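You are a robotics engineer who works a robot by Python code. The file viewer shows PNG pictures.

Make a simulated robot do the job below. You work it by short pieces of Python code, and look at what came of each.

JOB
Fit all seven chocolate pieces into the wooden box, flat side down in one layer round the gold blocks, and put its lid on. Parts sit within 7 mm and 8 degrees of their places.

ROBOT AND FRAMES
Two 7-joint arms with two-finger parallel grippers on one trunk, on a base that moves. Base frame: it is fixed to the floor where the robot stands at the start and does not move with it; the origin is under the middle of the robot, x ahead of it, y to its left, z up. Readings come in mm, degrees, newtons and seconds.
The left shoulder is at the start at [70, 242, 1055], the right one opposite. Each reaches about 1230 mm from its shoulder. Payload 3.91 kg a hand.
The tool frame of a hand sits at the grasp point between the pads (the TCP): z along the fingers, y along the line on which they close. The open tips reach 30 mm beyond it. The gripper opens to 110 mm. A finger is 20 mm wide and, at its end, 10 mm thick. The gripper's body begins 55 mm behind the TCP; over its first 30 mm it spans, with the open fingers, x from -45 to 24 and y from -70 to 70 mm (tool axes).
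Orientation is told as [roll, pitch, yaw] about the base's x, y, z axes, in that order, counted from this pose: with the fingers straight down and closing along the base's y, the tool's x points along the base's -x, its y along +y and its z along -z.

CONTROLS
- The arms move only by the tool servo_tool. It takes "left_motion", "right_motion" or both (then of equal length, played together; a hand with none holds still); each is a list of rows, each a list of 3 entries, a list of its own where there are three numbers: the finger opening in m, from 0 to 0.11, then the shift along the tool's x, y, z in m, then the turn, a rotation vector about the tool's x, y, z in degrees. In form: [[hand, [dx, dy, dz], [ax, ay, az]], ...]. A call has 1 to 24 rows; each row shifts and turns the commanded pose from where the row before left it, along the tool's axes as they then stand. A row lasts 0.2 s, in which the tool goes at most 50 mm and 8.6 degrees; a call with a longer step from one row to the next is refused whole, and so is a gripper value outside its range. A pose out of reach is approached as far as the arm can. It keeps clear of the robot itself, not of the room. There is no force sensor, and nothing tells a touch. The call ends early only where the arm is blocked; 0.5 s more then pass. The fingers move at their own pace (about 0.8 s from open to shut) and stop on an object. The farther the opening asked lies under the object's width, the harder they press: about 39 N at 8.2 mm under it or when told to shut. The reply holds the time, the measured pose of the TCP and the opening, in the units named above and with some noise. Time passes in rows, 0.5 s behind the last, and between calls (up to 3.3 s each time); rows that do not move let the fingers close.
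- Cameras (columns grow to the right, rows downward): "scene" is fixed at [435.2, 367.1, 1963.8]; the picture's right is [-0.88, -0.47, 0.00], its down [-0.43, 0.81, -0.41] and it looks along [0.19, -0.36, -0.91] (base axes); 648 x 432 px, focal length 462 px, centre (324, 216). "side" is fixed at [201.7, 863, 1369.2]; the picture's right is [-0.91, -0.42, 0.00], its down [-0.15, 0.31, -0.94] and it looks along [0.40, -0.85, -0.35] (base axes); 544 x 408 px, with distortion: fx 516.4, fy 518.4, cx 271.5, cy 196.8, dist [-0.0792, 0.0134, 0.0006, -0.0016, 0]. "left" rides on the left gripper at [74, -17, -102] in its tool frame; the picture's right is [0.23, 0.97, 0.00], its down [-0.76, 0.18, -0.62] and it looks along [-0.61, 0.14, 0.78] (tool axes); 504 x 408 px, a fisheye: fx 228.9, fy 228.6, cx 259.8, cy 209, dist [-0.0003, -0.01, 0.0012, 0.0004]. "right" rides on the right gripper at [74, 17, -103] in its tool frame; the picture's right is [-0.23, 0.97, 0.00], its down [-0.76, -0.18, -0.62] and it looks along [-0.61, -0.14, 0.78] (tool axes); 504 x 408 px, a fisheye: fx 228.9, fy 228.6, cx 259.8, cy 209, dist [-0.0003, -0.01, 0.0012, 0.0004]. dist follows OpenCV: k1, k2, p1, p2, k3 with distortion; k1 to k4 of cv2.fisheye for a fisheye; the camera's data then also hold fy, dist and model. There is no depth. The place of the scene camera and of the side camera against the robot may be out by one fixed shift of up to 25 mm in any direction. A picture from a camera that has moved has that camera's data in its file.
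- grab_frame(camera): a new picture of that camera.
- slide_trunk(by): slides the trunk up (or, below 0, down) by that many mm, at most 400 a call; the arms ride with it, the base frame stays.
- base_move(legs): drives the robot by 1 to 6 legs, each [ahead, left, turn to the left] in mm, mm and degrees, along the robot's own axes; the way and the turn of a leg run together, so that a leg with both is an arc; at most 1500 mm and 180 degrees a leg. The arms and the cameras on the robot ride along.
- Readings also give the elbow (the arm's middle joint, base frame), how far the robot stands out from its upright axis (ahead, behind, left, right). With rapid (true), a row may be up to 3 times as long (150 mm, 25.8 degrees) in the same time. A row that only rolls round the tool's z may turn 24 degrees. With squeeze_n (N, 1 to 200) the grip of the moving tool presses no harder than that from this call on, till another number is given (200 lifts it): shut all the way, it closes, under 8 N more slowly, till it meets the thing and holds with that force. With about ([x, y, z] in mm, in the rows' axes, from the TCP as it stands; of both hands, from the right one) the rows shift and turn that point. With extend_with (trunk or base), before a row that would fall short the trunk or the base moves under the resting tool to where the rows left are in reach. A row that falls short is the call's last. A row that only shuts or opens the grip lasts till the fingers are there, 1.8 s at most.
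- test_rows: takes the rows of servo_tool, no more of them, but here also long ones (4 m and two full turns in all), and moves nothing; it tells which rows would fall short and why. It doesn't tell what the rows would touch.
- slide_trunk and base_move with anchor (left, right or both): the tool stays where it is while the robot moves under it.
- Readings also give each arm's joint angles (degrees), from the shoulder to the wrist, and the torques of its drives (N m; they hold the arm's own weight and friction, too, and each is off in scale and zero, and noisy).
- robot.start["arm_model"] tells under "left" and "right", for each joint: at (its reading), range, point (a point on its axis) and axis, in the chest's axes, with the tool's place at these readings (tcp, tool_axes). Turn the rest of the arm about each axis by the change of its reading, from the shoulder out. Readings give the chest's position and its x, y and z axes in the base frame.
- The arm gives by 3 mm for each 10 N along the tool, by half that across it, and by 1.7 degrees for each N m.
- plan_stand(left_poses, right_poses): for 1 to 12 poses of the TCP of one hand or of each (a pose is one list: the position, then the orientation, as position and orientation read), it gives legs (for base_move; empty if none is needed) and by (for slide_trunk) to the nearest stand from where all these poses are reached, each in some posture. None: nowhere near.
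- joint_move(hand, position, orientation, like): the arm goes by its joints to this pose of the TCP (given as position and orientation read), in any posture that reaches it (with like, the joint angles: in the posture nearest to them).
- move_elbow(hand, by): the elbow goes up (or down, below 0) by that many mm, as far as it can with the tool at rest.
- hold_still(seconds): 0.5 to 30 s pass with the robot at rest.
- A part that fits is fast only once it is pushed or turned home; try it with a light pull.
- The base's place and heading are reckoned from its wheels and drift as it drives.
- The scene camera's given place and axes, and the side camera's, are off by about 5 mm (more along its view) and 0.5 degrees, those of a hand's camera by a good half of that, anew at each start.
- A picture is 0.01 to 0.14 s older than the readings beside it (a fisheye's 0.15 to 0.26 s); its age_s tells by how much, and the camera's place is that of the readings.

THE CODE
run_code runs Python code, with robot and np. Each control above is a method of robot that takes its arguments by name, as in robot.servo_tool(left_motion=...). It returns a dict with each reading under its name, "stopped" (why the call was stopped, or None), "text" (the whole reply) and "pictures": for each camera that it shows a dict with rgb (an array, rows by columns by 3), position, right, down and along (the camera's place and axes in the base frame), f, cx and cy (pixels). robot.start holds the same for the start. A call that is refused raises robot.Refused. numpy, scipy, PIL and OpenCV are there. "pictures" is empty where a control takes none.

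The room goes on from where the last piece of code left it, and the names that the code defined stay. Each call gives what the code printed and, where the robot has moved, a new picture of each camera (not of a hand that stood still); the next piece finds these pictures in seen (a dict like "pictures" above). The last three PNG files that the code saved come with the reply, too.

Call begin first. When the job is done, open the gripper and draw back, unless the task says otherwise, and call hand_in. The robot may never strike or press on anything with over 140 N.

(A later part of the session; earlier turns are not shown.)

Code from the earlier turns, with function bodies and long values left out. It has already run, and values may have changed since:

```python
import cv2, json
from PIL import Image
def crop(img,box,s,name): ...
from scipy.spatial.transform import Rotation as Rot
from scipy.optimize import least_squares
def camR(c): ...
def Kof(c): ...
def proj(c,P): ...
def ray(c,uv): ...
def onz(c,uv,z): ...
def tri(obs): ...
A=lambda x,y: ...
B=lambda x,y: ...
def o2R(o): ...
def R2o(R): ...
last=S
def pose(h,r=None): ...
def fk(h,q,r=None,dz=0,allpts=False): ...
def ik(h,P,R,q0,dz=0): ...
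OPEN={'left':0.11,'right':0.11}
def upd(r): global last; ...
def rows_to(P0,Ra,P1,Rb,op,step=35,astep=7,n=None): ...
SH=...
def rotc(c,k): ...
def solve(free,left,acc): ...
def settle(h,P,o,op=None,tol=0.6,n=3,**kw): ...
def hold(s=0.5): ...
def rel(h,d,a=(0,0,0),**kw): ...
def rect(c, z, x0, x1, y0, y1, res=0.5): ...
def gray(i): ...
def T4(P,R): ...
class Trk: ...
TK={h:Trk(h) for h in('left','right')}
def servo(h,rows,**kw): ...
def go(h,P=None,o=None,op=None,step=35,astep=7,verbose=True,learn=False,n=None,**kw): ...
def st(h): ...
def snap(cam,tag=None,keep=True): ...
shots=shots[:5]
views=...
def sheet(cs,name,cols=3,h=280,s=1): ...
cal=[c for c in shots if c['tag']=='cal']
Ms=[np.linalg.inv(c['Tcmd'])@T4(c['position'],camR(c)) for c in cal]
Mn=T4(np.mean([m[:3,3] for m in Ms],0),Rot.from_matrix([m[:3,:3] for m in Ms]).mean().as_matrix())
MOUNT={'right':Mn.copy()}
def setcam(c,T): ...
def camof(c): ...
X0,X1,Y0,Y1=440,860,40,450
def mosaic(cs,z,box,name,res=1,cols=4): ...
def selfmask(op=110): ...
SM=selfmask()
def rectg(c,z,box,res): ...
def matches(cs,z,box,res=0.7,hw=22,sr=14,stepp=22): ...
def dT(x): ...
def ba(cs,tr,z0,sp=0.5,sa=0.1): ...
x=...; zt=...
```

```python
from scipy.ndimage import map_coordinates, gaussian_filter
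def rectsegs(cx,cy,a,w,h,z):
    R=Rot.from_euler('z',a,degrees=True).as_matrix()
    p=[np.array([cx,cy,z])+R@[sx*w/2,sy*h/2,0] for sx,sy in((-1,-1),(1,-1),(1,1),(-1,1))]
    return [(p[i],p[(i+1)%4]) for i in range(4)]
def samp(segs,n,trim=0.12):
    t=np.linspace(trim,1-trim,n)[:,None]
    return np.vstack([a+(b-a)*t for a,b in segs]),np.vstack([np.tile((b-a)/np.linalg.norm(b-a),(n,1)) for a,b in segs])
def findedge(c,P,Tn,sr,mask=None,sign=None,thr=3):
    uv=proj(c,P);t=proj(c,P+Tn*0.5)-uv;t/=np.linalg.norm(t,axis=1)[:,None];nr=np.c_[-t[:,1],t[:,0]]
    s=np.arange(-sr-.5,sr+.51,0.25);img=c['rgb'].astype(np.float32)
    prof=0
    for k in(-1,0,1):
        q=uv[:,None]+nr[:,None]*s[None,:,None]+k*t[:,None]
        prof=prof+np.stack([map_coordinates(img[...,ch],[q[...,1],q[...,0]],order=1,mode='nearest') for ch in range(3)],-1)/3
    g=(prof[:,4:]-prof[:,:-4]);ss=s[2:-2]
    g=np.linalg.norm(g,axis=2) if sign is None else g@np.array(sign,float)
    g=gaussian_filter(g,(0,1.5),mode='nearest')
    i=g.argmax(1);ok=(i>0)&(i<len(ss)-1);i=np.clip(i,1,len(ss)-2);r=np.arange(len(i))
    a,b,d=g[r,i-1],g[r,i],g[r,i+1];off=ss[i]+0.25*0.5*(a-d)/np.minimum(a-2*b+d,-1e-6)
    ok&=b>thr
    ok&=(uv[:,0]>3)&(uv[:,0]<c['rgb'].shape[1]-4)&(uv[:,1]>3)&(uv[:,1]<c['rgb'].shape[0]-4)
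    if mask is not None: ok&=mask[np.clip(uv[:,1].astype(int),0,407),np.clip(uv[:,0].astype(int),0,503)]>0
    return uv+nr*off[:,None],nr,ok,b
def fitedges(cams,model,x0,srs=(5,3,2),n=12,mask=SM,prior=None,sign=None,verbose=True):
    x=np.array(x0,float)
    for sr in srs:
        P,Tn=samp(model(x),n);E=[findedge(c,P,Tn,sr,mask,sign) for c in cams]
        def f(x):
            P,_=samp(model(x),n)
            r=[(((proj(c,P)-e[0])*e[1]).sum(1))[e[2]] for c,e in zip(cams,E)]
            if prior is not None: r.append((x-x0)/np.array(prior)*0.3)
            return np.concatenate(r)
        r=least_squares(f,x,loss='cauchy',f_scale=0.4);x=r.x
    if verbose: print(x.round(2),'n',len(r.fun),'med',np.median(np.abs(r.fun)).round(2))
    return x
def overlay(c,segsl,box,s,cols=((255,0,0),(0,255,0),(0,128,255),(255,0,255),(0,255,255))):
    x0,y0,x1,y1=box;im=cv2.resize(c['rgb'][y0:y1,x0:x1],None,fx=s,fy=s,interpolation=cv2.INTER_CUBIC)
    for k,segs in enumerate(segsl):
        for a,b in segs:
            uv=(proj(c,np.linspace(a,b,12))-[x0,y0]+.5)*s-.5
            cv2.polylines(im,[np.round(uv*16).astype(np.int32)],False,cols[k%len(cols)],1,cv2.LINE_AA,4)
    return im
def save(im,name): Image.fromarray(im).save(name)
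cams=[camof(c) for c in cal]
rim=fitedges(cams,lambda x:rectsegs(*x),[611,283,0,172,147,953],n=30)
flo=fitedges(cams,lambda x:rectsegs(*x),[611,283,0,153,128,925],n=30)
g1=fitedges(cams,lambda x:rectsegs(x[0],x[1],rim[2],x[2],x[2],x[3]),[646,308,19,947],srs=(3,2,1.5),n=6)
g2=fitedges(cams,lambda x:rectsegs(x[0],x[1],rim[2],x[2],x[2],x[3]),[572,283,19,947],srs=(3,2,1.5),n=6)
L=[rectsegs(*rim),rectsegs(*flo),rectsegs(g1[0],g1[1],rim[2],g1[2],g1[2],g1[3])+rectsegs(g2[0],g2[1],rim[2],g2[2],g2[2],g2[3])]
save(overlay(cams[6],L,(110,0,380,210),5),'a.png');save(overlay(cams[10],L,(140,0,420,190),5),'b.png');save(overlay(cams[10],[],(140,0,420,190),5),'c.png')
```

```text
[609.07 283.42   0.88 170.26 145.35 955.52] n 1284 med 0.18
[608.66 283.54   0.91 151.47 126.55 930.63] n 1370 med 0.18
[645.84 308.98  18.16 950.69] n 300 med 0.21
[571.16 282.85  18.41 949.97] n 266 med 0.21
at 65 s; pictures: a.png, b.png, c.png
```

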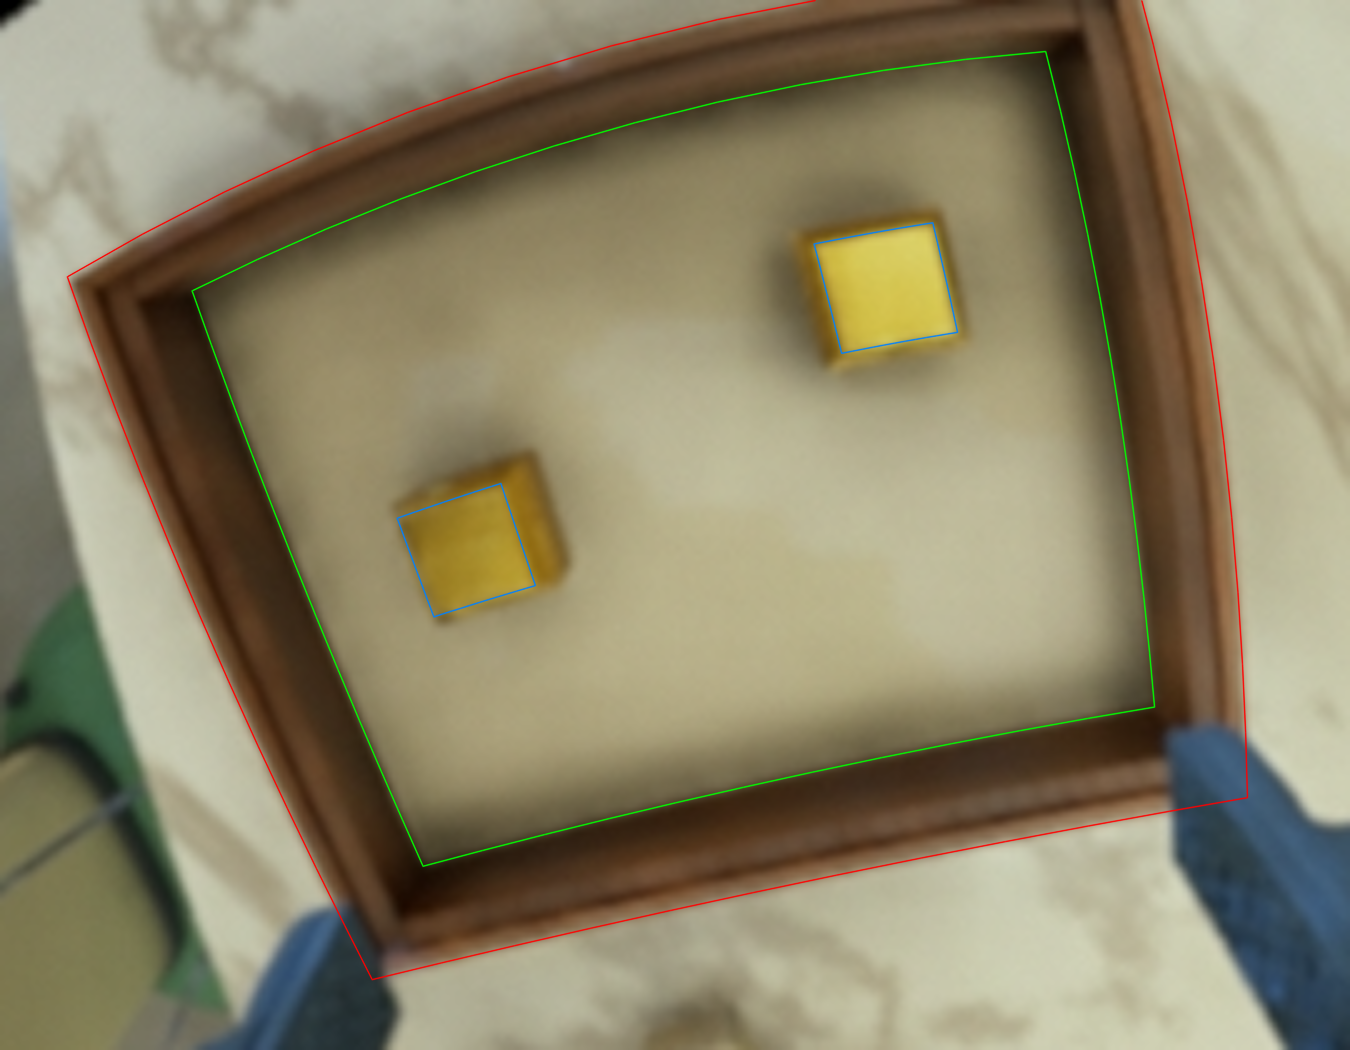

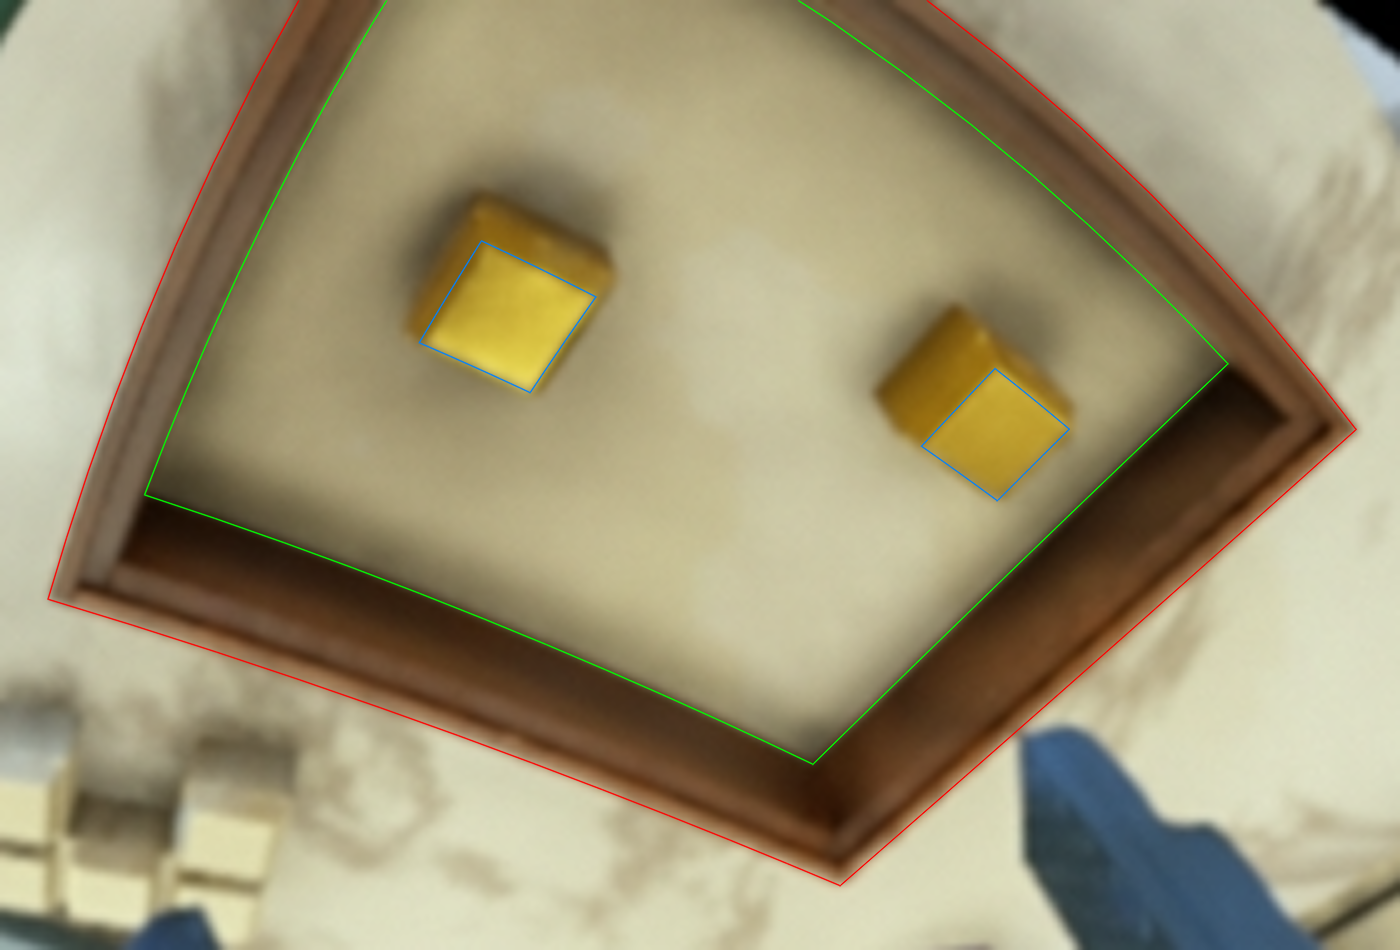

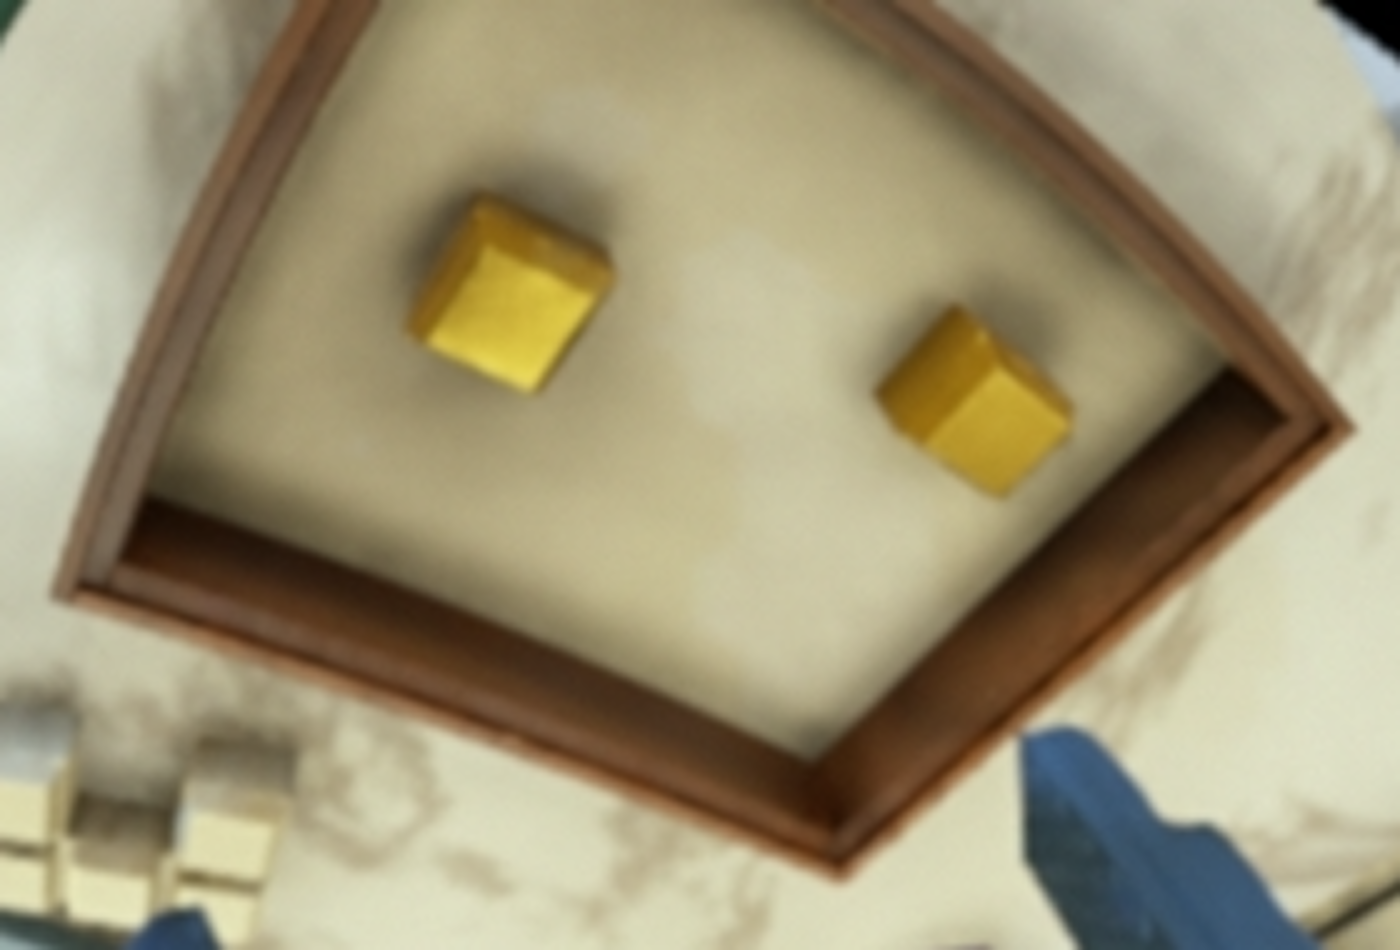

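```python
h='right'
go(h,[570,170,1030],[0,0,0],op=0.05,learn=True);hold();snap(h,'U')
go(h,[560,135,995],[0,0,0],learn=True);hold();snap(h,'U')
go(h,[590,130,1000],[0,-25,0],learn=True);hold();snap(h,'U')
go(h,[560,130,1000],[0,0,-45],learn=True);hold();snap(h,'U')
go(h,[560,100,1000],[0,0,-90],op=0.025,learn=True);hold();snap(h,'U')
go(h,[560,135,1020],[0,0,0],op=0.0,learn=True);hold();snap(h,'U')
Us=[c for c in shots if c['tag']=='U']
def fingersegs(T,op,ln=25):
    segs=[]
    for s in(-1,1):
        p=[np.array([x,s*(op/2+t),30.]) for x,t in((10,0),(10,10),(-10,10),(-10,0))]
        segs+=[(p[i],p[(i+1)%4]) for i in range(4)]+[(q,q-[0,0,ln]) for q in p]
    return [(T[:3,:3]@a+T[:3,3],T[:3,:3]@b+T[:3,3]) for a,b in segs]
ims=[overlay(camof(c),[fingersegs(c['Tcmd'],c['op'])],(150,30,380,230),3) for c in Us]
save(np.vstack([np.hstack(ims[:2]),np.hstack(ims[2:4])]),'a.png');save(np.hstack(ims[4:6]),'b.png')
save(overlay(camof(Us[2]),[],(170,30,340,200),7),'c.png')
```

```text
right cmd [ 569.9  170.1 1030.1] [-0.  0. -0.] err [-0.6  0.9  0.3] [-0.2  0.1 -0.1] op 50.3 [103, 12, -100, 113, -81, 78, -82]
right cmd [560.  135.1 994.9] [ 0.  0. -0.] err [-0.2  2.4 -1.8] [-0.2  0.1 -0.1] op 50.3 [102, 16, -103, 117, -84, 76, -80]
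right cmd [ 590.   130.1 1000. ] [  0. -25.  -0.] err [0.5 0.9 0.7] [ 0.3  0.2 -0.1] op 50.3 [108, 14, -109, 122, -108, 76, -68]
right cmd [ 560.  130. 1000.] [ -0.   0. -45.] err [-0.4 -0.1  0.5] [0.1 0.1 0.1] op 50.3 [101, 17, -101, 118, -85, 78, -36]
right cmd [ 560.   100.  1000.1] [ -0.   0. -90.] err [-0.1  0.6  0.8] [0.1 0.1 0.1] op 24.7 [102, 20, -103, 120, -85, 76, 8]
right cmd [ 560.  135. 1020.] [0. 0. 0.] err [-0.2 -0.7 -0.7] [-0.   0.3  0.3] op 0.1 [100, 17, -99, 117, -84, 80, -81]
at 80 s; pictures: scene, right, side, a.png, b.png, c.png
```

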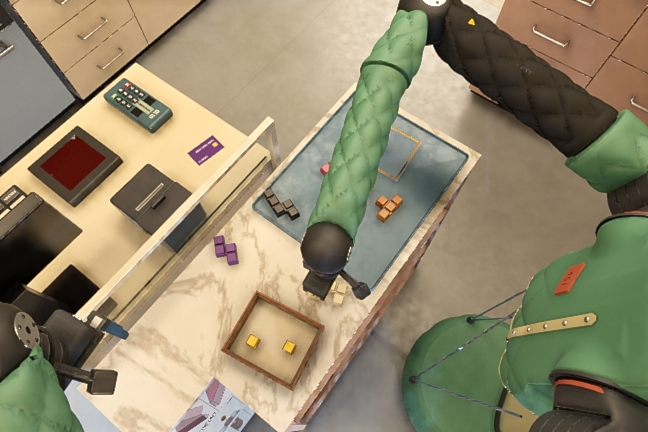

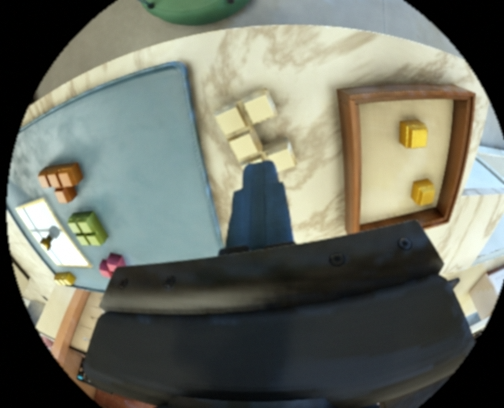

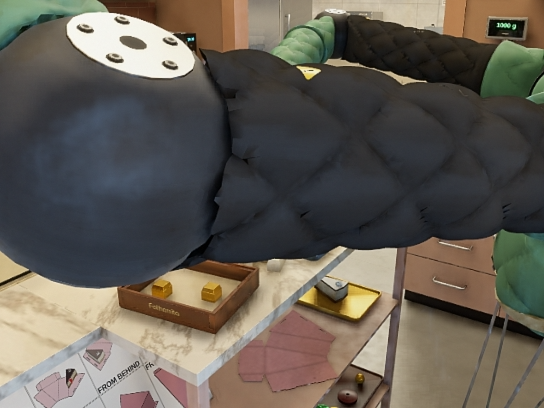

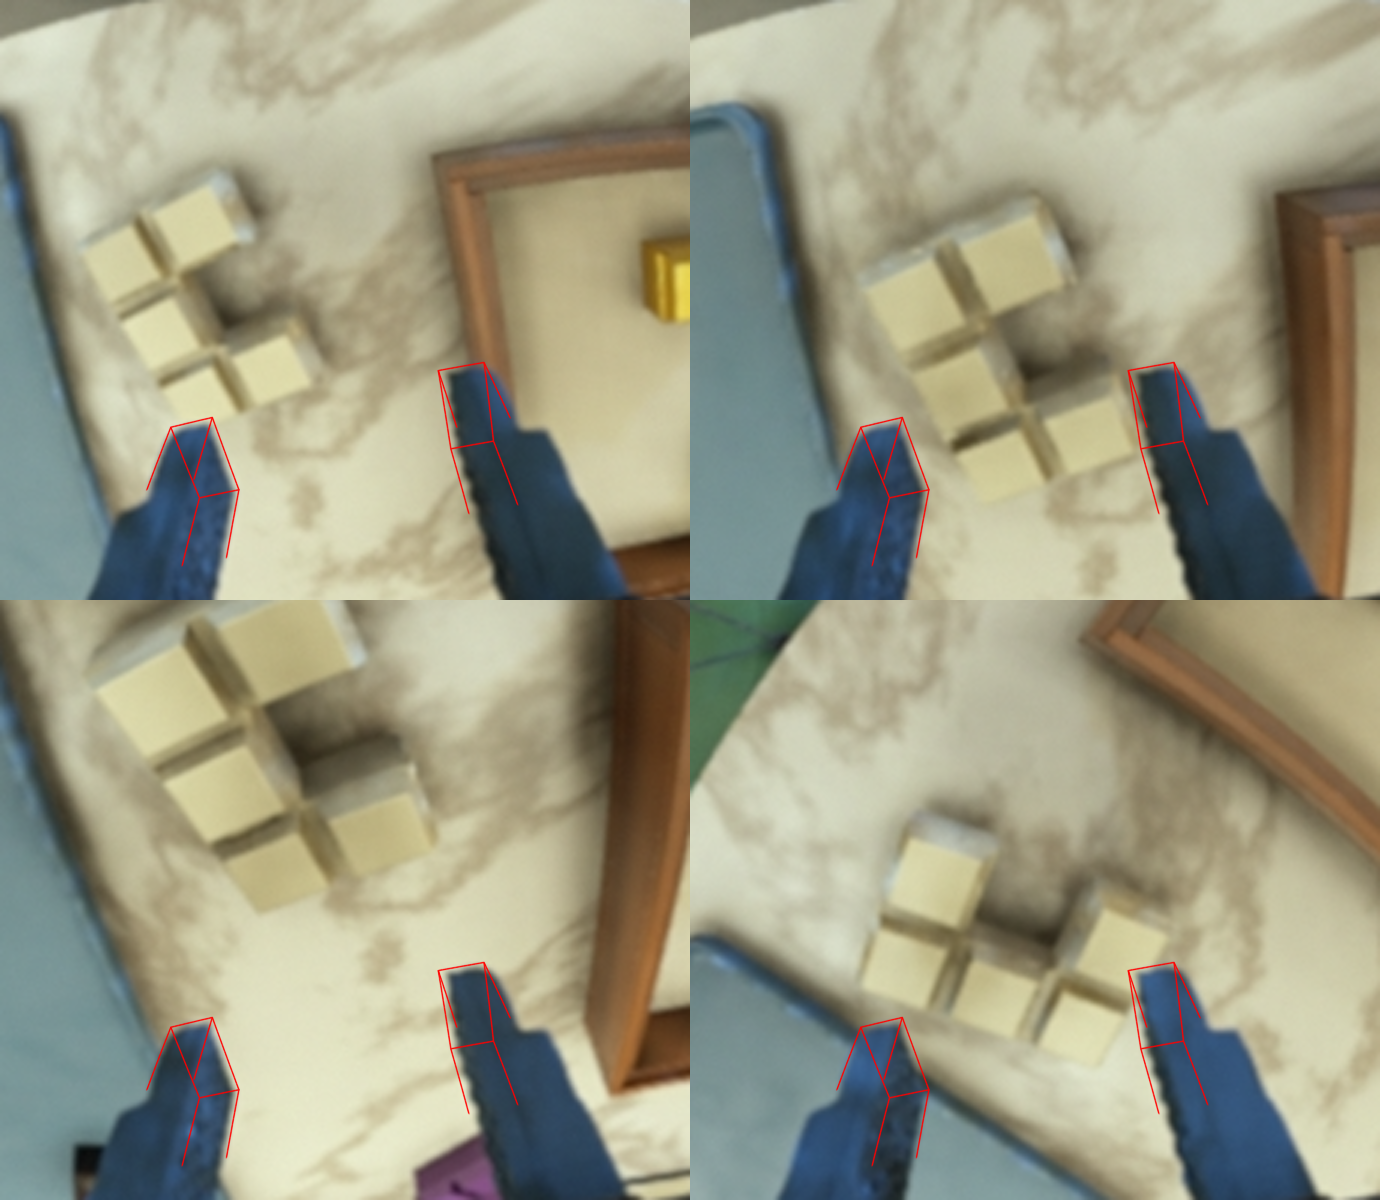

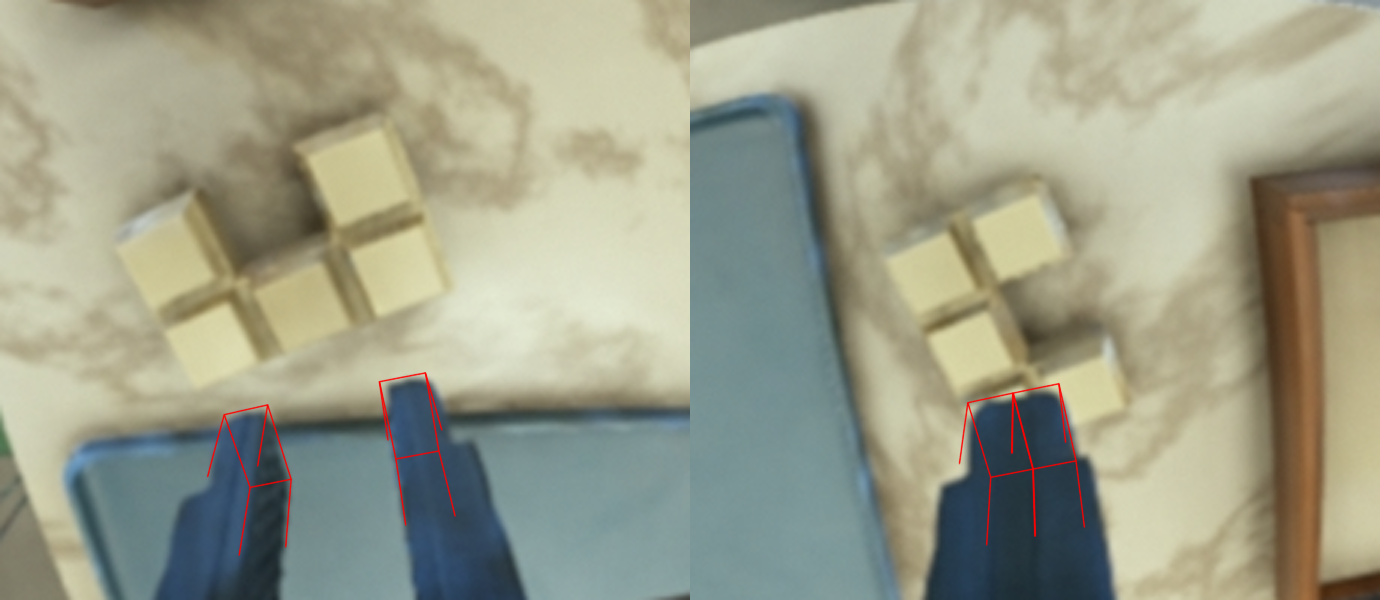

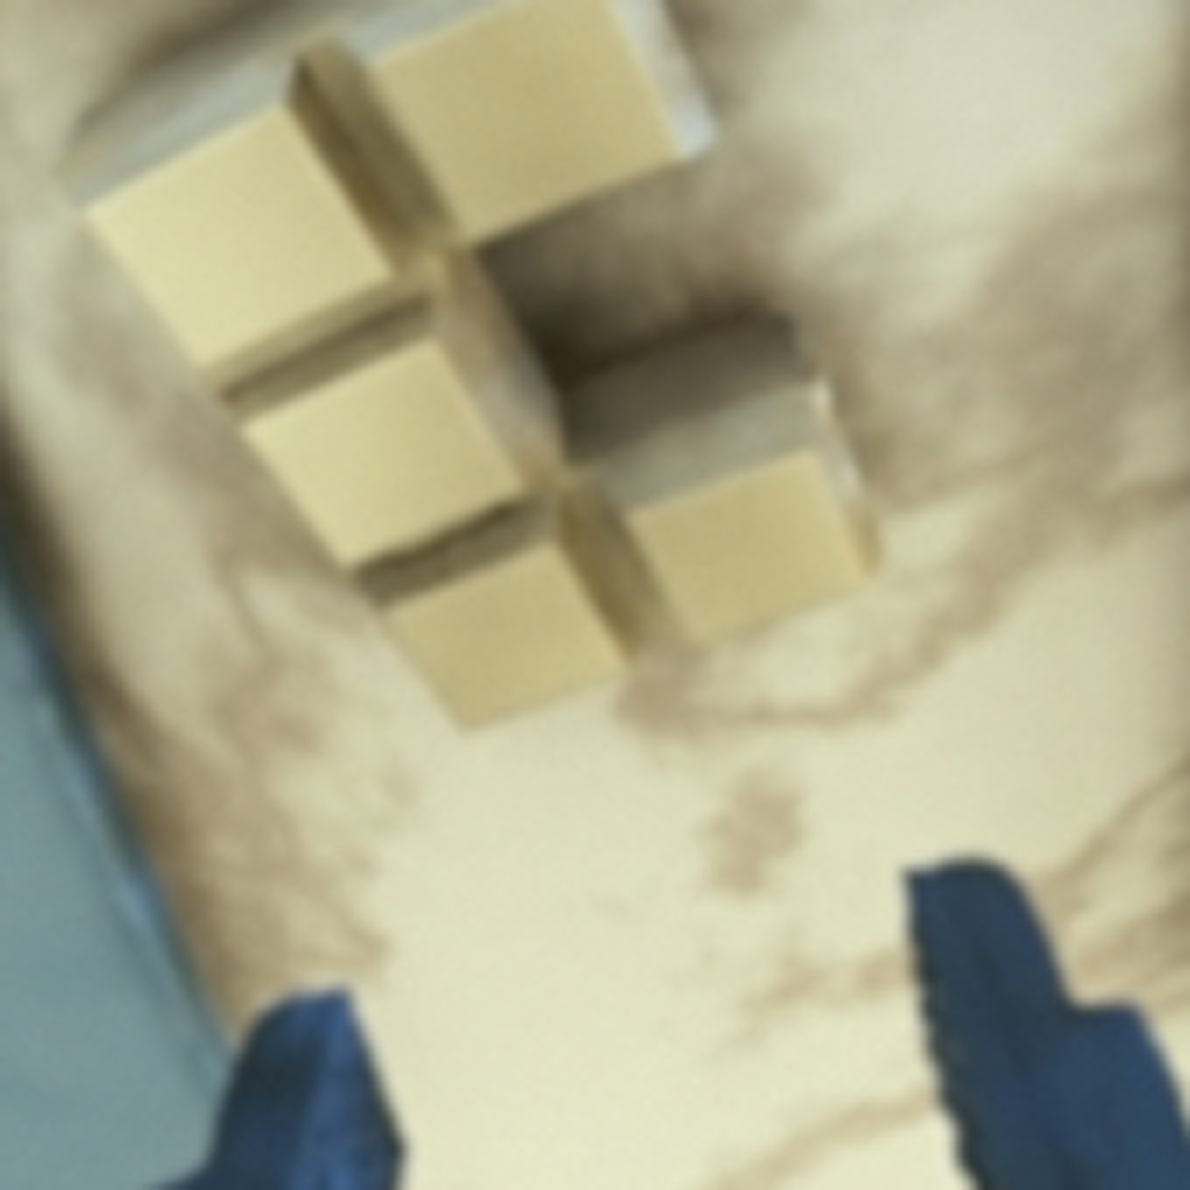

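```python
PITCH=25.
def Rz(a): return Rot.from_euler('z',a,degrees=True).as_matrix()
def xf(T,segs): return [(T[:3,:3]@a+T[:3,3],T[:3,:3]@b+T[:3,3]) for a,b in segs]
def topsegs(n,s=18.5):
    out=[]
    for i,j in SH[n]: out+=rectsegs(i*PITCH,j*PITCH,0,s,s,0)
    return out
def outline(n,hw,z):
    cs=set(SH[n]);segs=[]
    for c in cs:
        c=np.array(c)
        for d in((1,0),(0,1),(-1,0),(0,-1)):
            d=np.array(d);t=np.array([-d[1],d[0]])
            if tuple(c+d) in cs: continue
            e=[]
            for sg in(-1,1):
                if tuple(c+sg*t) not in cs: l=hw
                elif tuple(c+sg*t+d) in cs: l=PITCH-hw
                else: l=PITCH/2
                e.append(np.r_[c*PITCH+d*hw+t*sg*l,z])
            segs.append(tuple(e))
    return segs
def TP(x): return T4([x[0],x[1],x[3]],Rz(x[2]))
def finmask(c,grow=3):
    m=np.zeros((408,504),np.uint8);cv2.circle(m,(260,209),245,255,-1);m[:3]=0
    cv2.fillPoly(m,[np.array([(0,275),(112,260),(420,218),(504,200),(504,408),(0,408)])],0)
    cc=setcam(c,MOUNT[c['cam']]);op=c['op']
    for s in(-1,1):
        for z0,z1,t in((30,5,10.5),(9,-55,19)):
            p=proj(cc,[[x,s*(op/2+y)+.7,z] for x in(-10,10) for y in(0,t) for z in(z0,z1)])
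            hh=cv2.convexHull(p.astype(np.int32));cv2.fillPoly(m,[hh],0);cv2.polylines(m,[hh],True,0,grow)
    return m
def fitedges(cams,model,x0,srs=(5,3,2),n=12,prior=None,sign=None,verbose=True,trim=0.12):
    x0=np.array(x0,float);x=x0.copy();ms=[finmask(c) if c.get('cam') in MOUNT else None for c in cams]
    for sr in srs:
        P,Tn=samp(model(x),n,trim);E=[findedge(c,P,Tn,sr,m,sign) for c,m in zip(cams,ms)]
        def f(x):
            P,_=samp(model(x),n,trim)
            r=[(((proj(c,P)-e[0])*e[1]).sum(1))[e[2]] for c,e in zip(cams,E)]
            if prior is not None: r.append((x-x0)/np.array(prior)*0.3)
            return np.concatenate(r)
        r=least_squares(f,x,loss='cauchy',f_scale=0.4);x=r.x
    if verbose: print(x.round(2),'n',len(r.fun),'med',np.median(np.abs(r.fun)).round(2))
    return x
cu=[camof(c) for c in Us]
print(onz(cu[4],[(150+(x+.5)/3-.5,30+(y+.5)/3-.5) for x,y in[(168,255),(213,340),(303,305),(393,268),(358,172)]],942))
```

```text
[[529.31 142.34 942.  ]
 [533.28 117.8  942.  ]
 [557.54 121.3  942.  ]
 [580.77 125.9  942.  ]
 [577.59 150.78 942.  ]]
at 80 s; pictures: none, as the robot has not moved
```

```python
xU=fitedges(cu,lambda x:xf(TP(x),topsegs('U',x[4])),[533,117.5,9.5,942,18.5],srs=(3,2,1.5),n=6)
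def wire(n,T,hw=11,hs=8,H=20,s=18.5): return [xf(T,topsegs(n,s)),xf(T,outline(n,hw,-hs)),xf(T,outline(n,hw,-H))]
def autobox(c,T,n,m=14):
    uv=proj(c,np.array([a for a,b in xf(T,outline(n,12,0)+outline(n,12,-20))]));lo=np.maximum(uv.min(0)-m,0).astype(int);hi=np.minimum(uv.max(0)+m,[504,408]).astype(int)
    return (lo[0],lo[1],hi[0],hi[1])
W=wire('U',TP(xU),s=xU[4])
save(overlay(cu[2],W,(170,30,340,200),7),'a.png')
save(overlay(cu[4],W,autobox(cu[4],TP(xU),'U'),8),'b.png')
save(overlay(cams[11],W,autobox(cams[11],TP(xU),'U'),9),'c.png')
```

```text
[532.27 116.1   10.05 941.71  18.5 ] n 607 med 0.28
at 80 s; pictures: a.png, b.png, c.png
```

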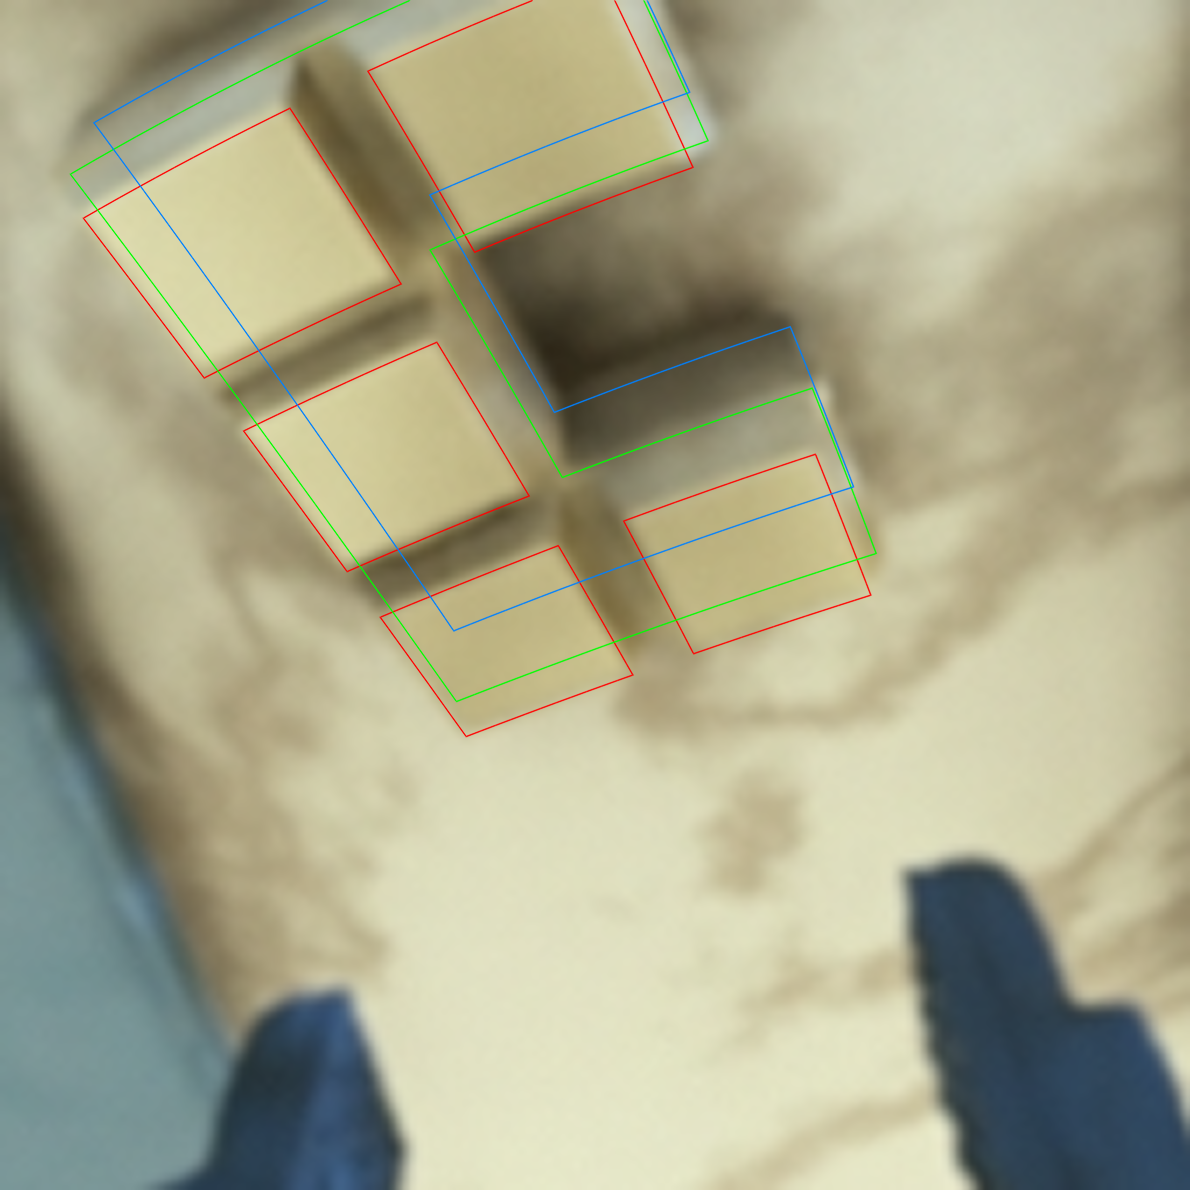

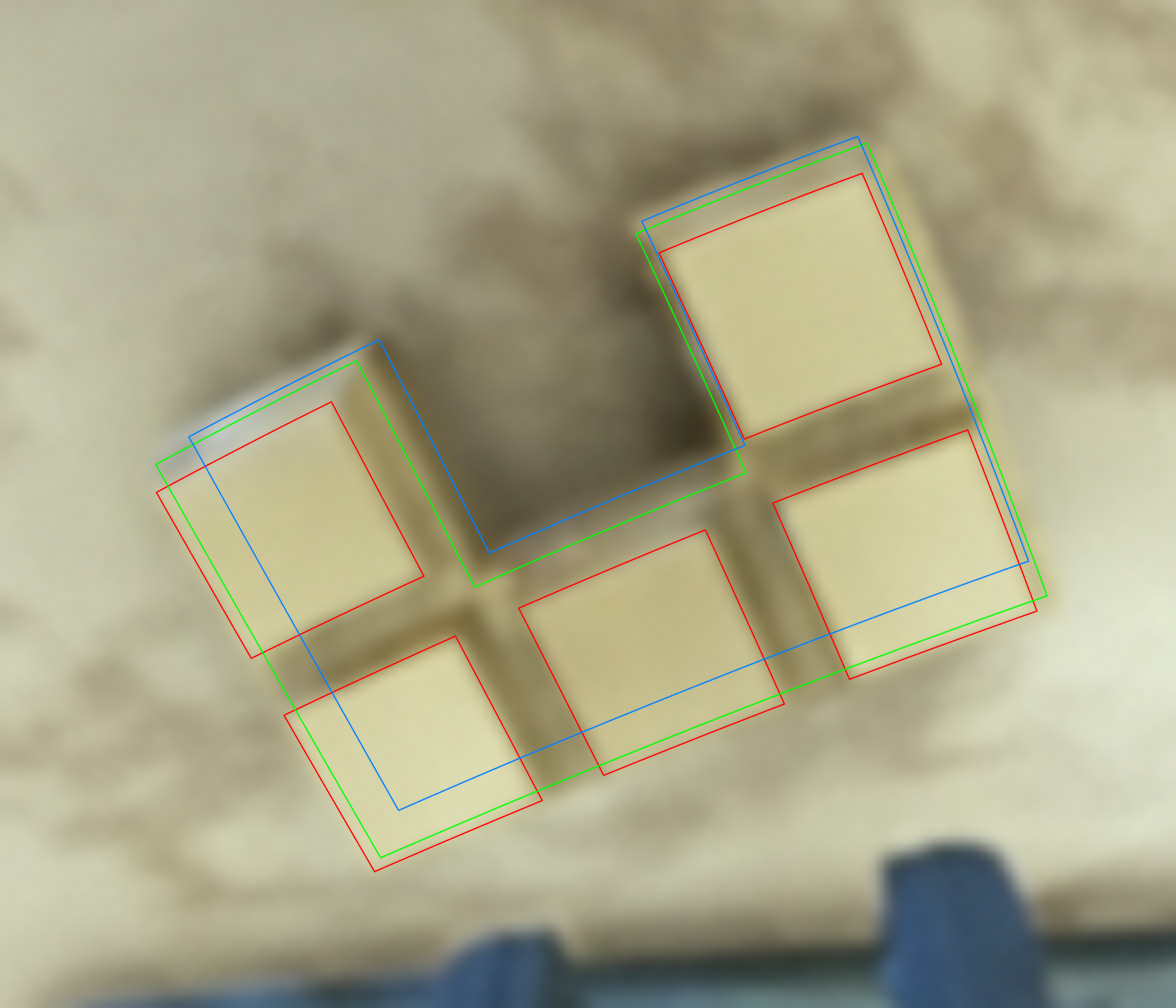

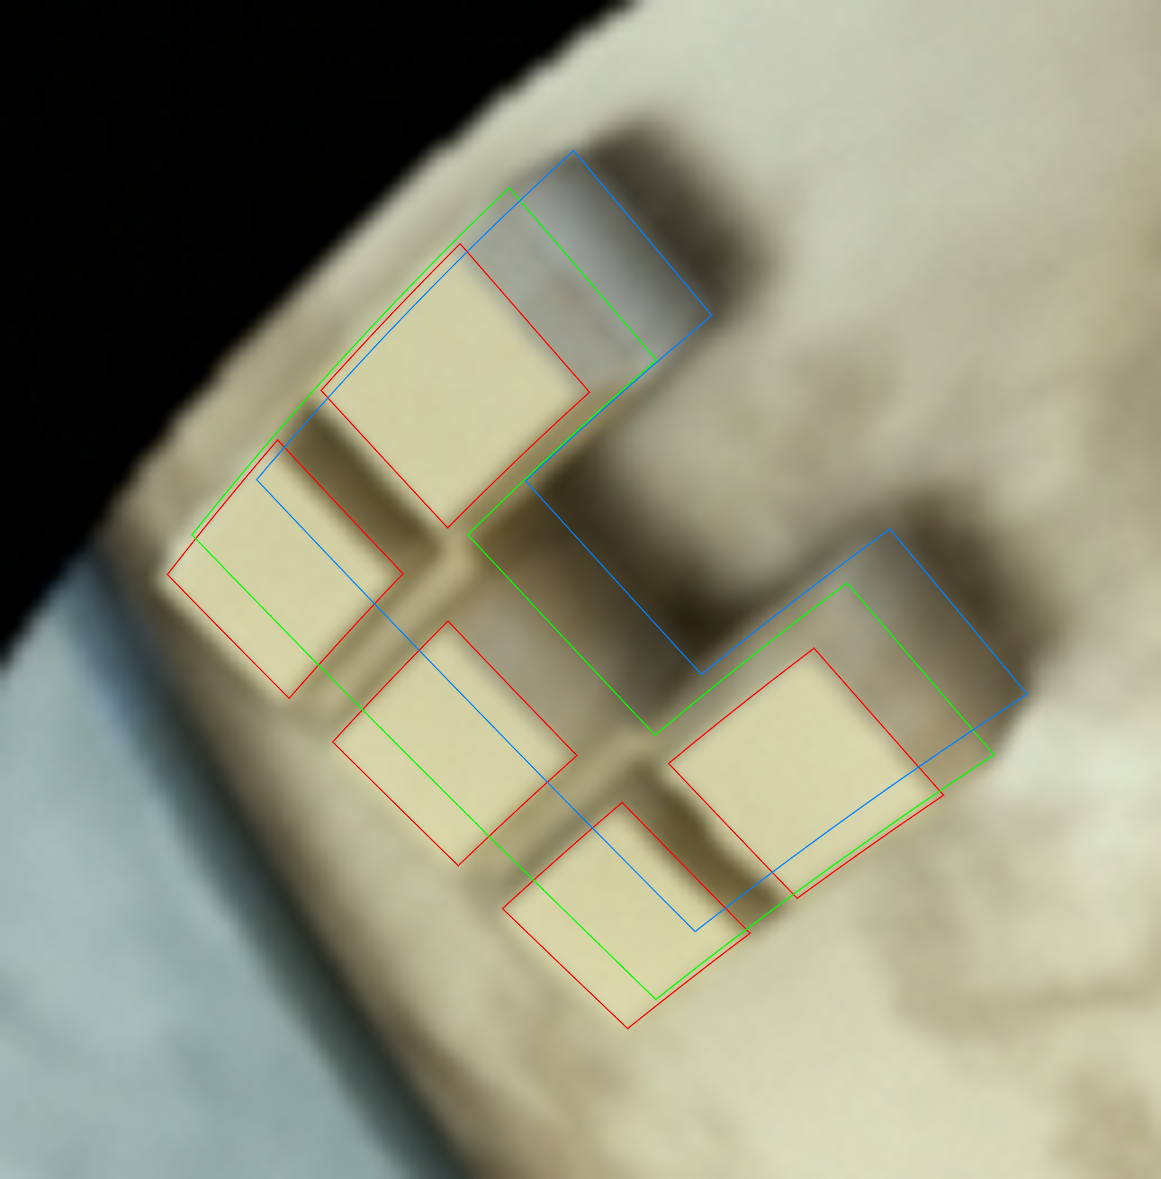

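```python
SC=dict(I=[[716,-377],[714,-351],[713,-327]],L=[[687,-162],[698,-138],[676,-128]],O=[[612,-145],[616,-121],[592,-118],[589,-142]],T=[[522,-94],[516,-119],[510,-141],[540,-123]],N=[[789,-13],[769,-2],[749,10],[735,-10],[713,2]],S=[[828,145],[814,162],[794,148],[780,165]],U=[[523,138],[527,113],[551,117],[575,121],[571,146]])
def rigid2(a,b):
    a=np.array(a,float);b=np.array(b,float);ma,mb=a.mean(0),b.mean(0);H=(a-ma).T@(b-mb);th=np.degrees(np.arctan2(H[0,1]-H[1,0],H[0,0]+H[1,1]));R=Rz(th)[:2,:2]
    t=mb-R@ma;return t,th,np.abs(a@R.T+t-b).max()
PP={}
for n in SC:
    t,th,e=rigid2(np.array(SH[n])*PITCH,SC[n]);PP[n]=np.r_[t+[5,3],th,942 if n in'SU' else 945];print(n,PP[n],round(e,1))
PP['U']=xU[:4]
go(h,[640,135,1040],[0,0,0],op=0.08,learn=True)
for P,o in [([770,160,1080],[0,0,-10]),([745,20,1080],[0,0,-10]),([700,-130,1030],[0,0,0]),([700,-340,1030],[0,0,0]),([630,-260,1040],[0,0,0]),([610,-250,1040],[0,0,-70]),([570,-120,1020],[0,0,-20]),([650,-130,1020],[0,0,-50])]:
    go(h,P,o,learn=True);hold();snap(h,'sv')
sv=[c for c in shots if c['tag']=='sv']
ims=[overlay(camof(c),[sum([xf(TP(PP[n]),topsegs(n)) for n in PP],[])],(0,0,504,280),1.5) for c in sv]
save(np.vstack([np.hstack(ims[i:i+2]) for i in(0,2,4,6)]),'a.png')
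```

```text
I [ 720.83 -373.62   93.43  945.  ] 0.7
L [ 692.25 -158.3    64.2   945.  ] 0.8
O [ 617.94 -142.58   82.21  945.  ] 0.9
T [ 526.81  -90.48 -103.62  945.  ] 1.2
N [795.58 -11.15 149.69 945.  ] 1.6
S [834.61 146.8  129.81 942.  ] 1.6
U [531.36 116.06   9.37 942.  ] 0.7
right cmd [ 640.  135. 1040.] [0. 0. 0.] err [-0.7 -0.2  0.2] [0.1 0.2 0.3] op 79.8 [101, 17, -98, 108, -82, 82, -90]
right cmd [ 770.   160.  1080.1] [ -0.  -0. -10.] err [0.3 0.1 1.1] [ 0.  0. -0.] op 79.8 [102, 12, -97, 88, -79, 86, -95]
right cmd [ 745.   20. 1080.] [  0.   0. -10.] err [-0.9  0.9 -0.5] [-0.  -0.   0.1] op 79.8 [102, 27, -98, 102, -80, 85, -96]
right cmd [ 699.9 -130.  1029.9] [ 0.  0. -0.] err [-1.3  0.7 -0.5] [ 0.1 -0.   0.2] op 79.8 [101, 43, -101, 114, -85, 83, -110]
right cmd [ 700.  -340.  1029.8] [0. 0. 0.] err [-0.1 -0.8 -0.9] [ 0.1 -0.   0.2] op 79.8 [101, 63, -101, 114, -86, 86, -129]
right cmd [ 630.1 -260.  1039.9] [ 0. -0.  0.] err [ 0.7  0.4 -0.5] [0.1 0.  0.1] op 79.8 [103, 60, -102, 125, -85, 86, -116]
right cmd [ 610.1 -250.  1039.9] [ -0.   0. -70.] err [ 0.4 -0.1 -0.9] [0.  0.2 0.1] op 79.8 [104, 60, -103, 127, -85, 85, -44]
right cmd [ 570. -120. 1020.] [  0.   0. -20.] err [ 0.8  1.1 -0.5] [-0.1  0.  -0.2] op 79.8 [101, 46, -101, 130, -87, 82, -77]
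right cmd [ 649.9 -130.  1020. ] [  0.   0. -50.] err [-0.5  0.7  0.2] [ 0.2  0.  -0.3] op 79.8 [101, 45, -102, 121, -86, 82, -55]
at 101 s; pictures: scene, right, side, a.png
```

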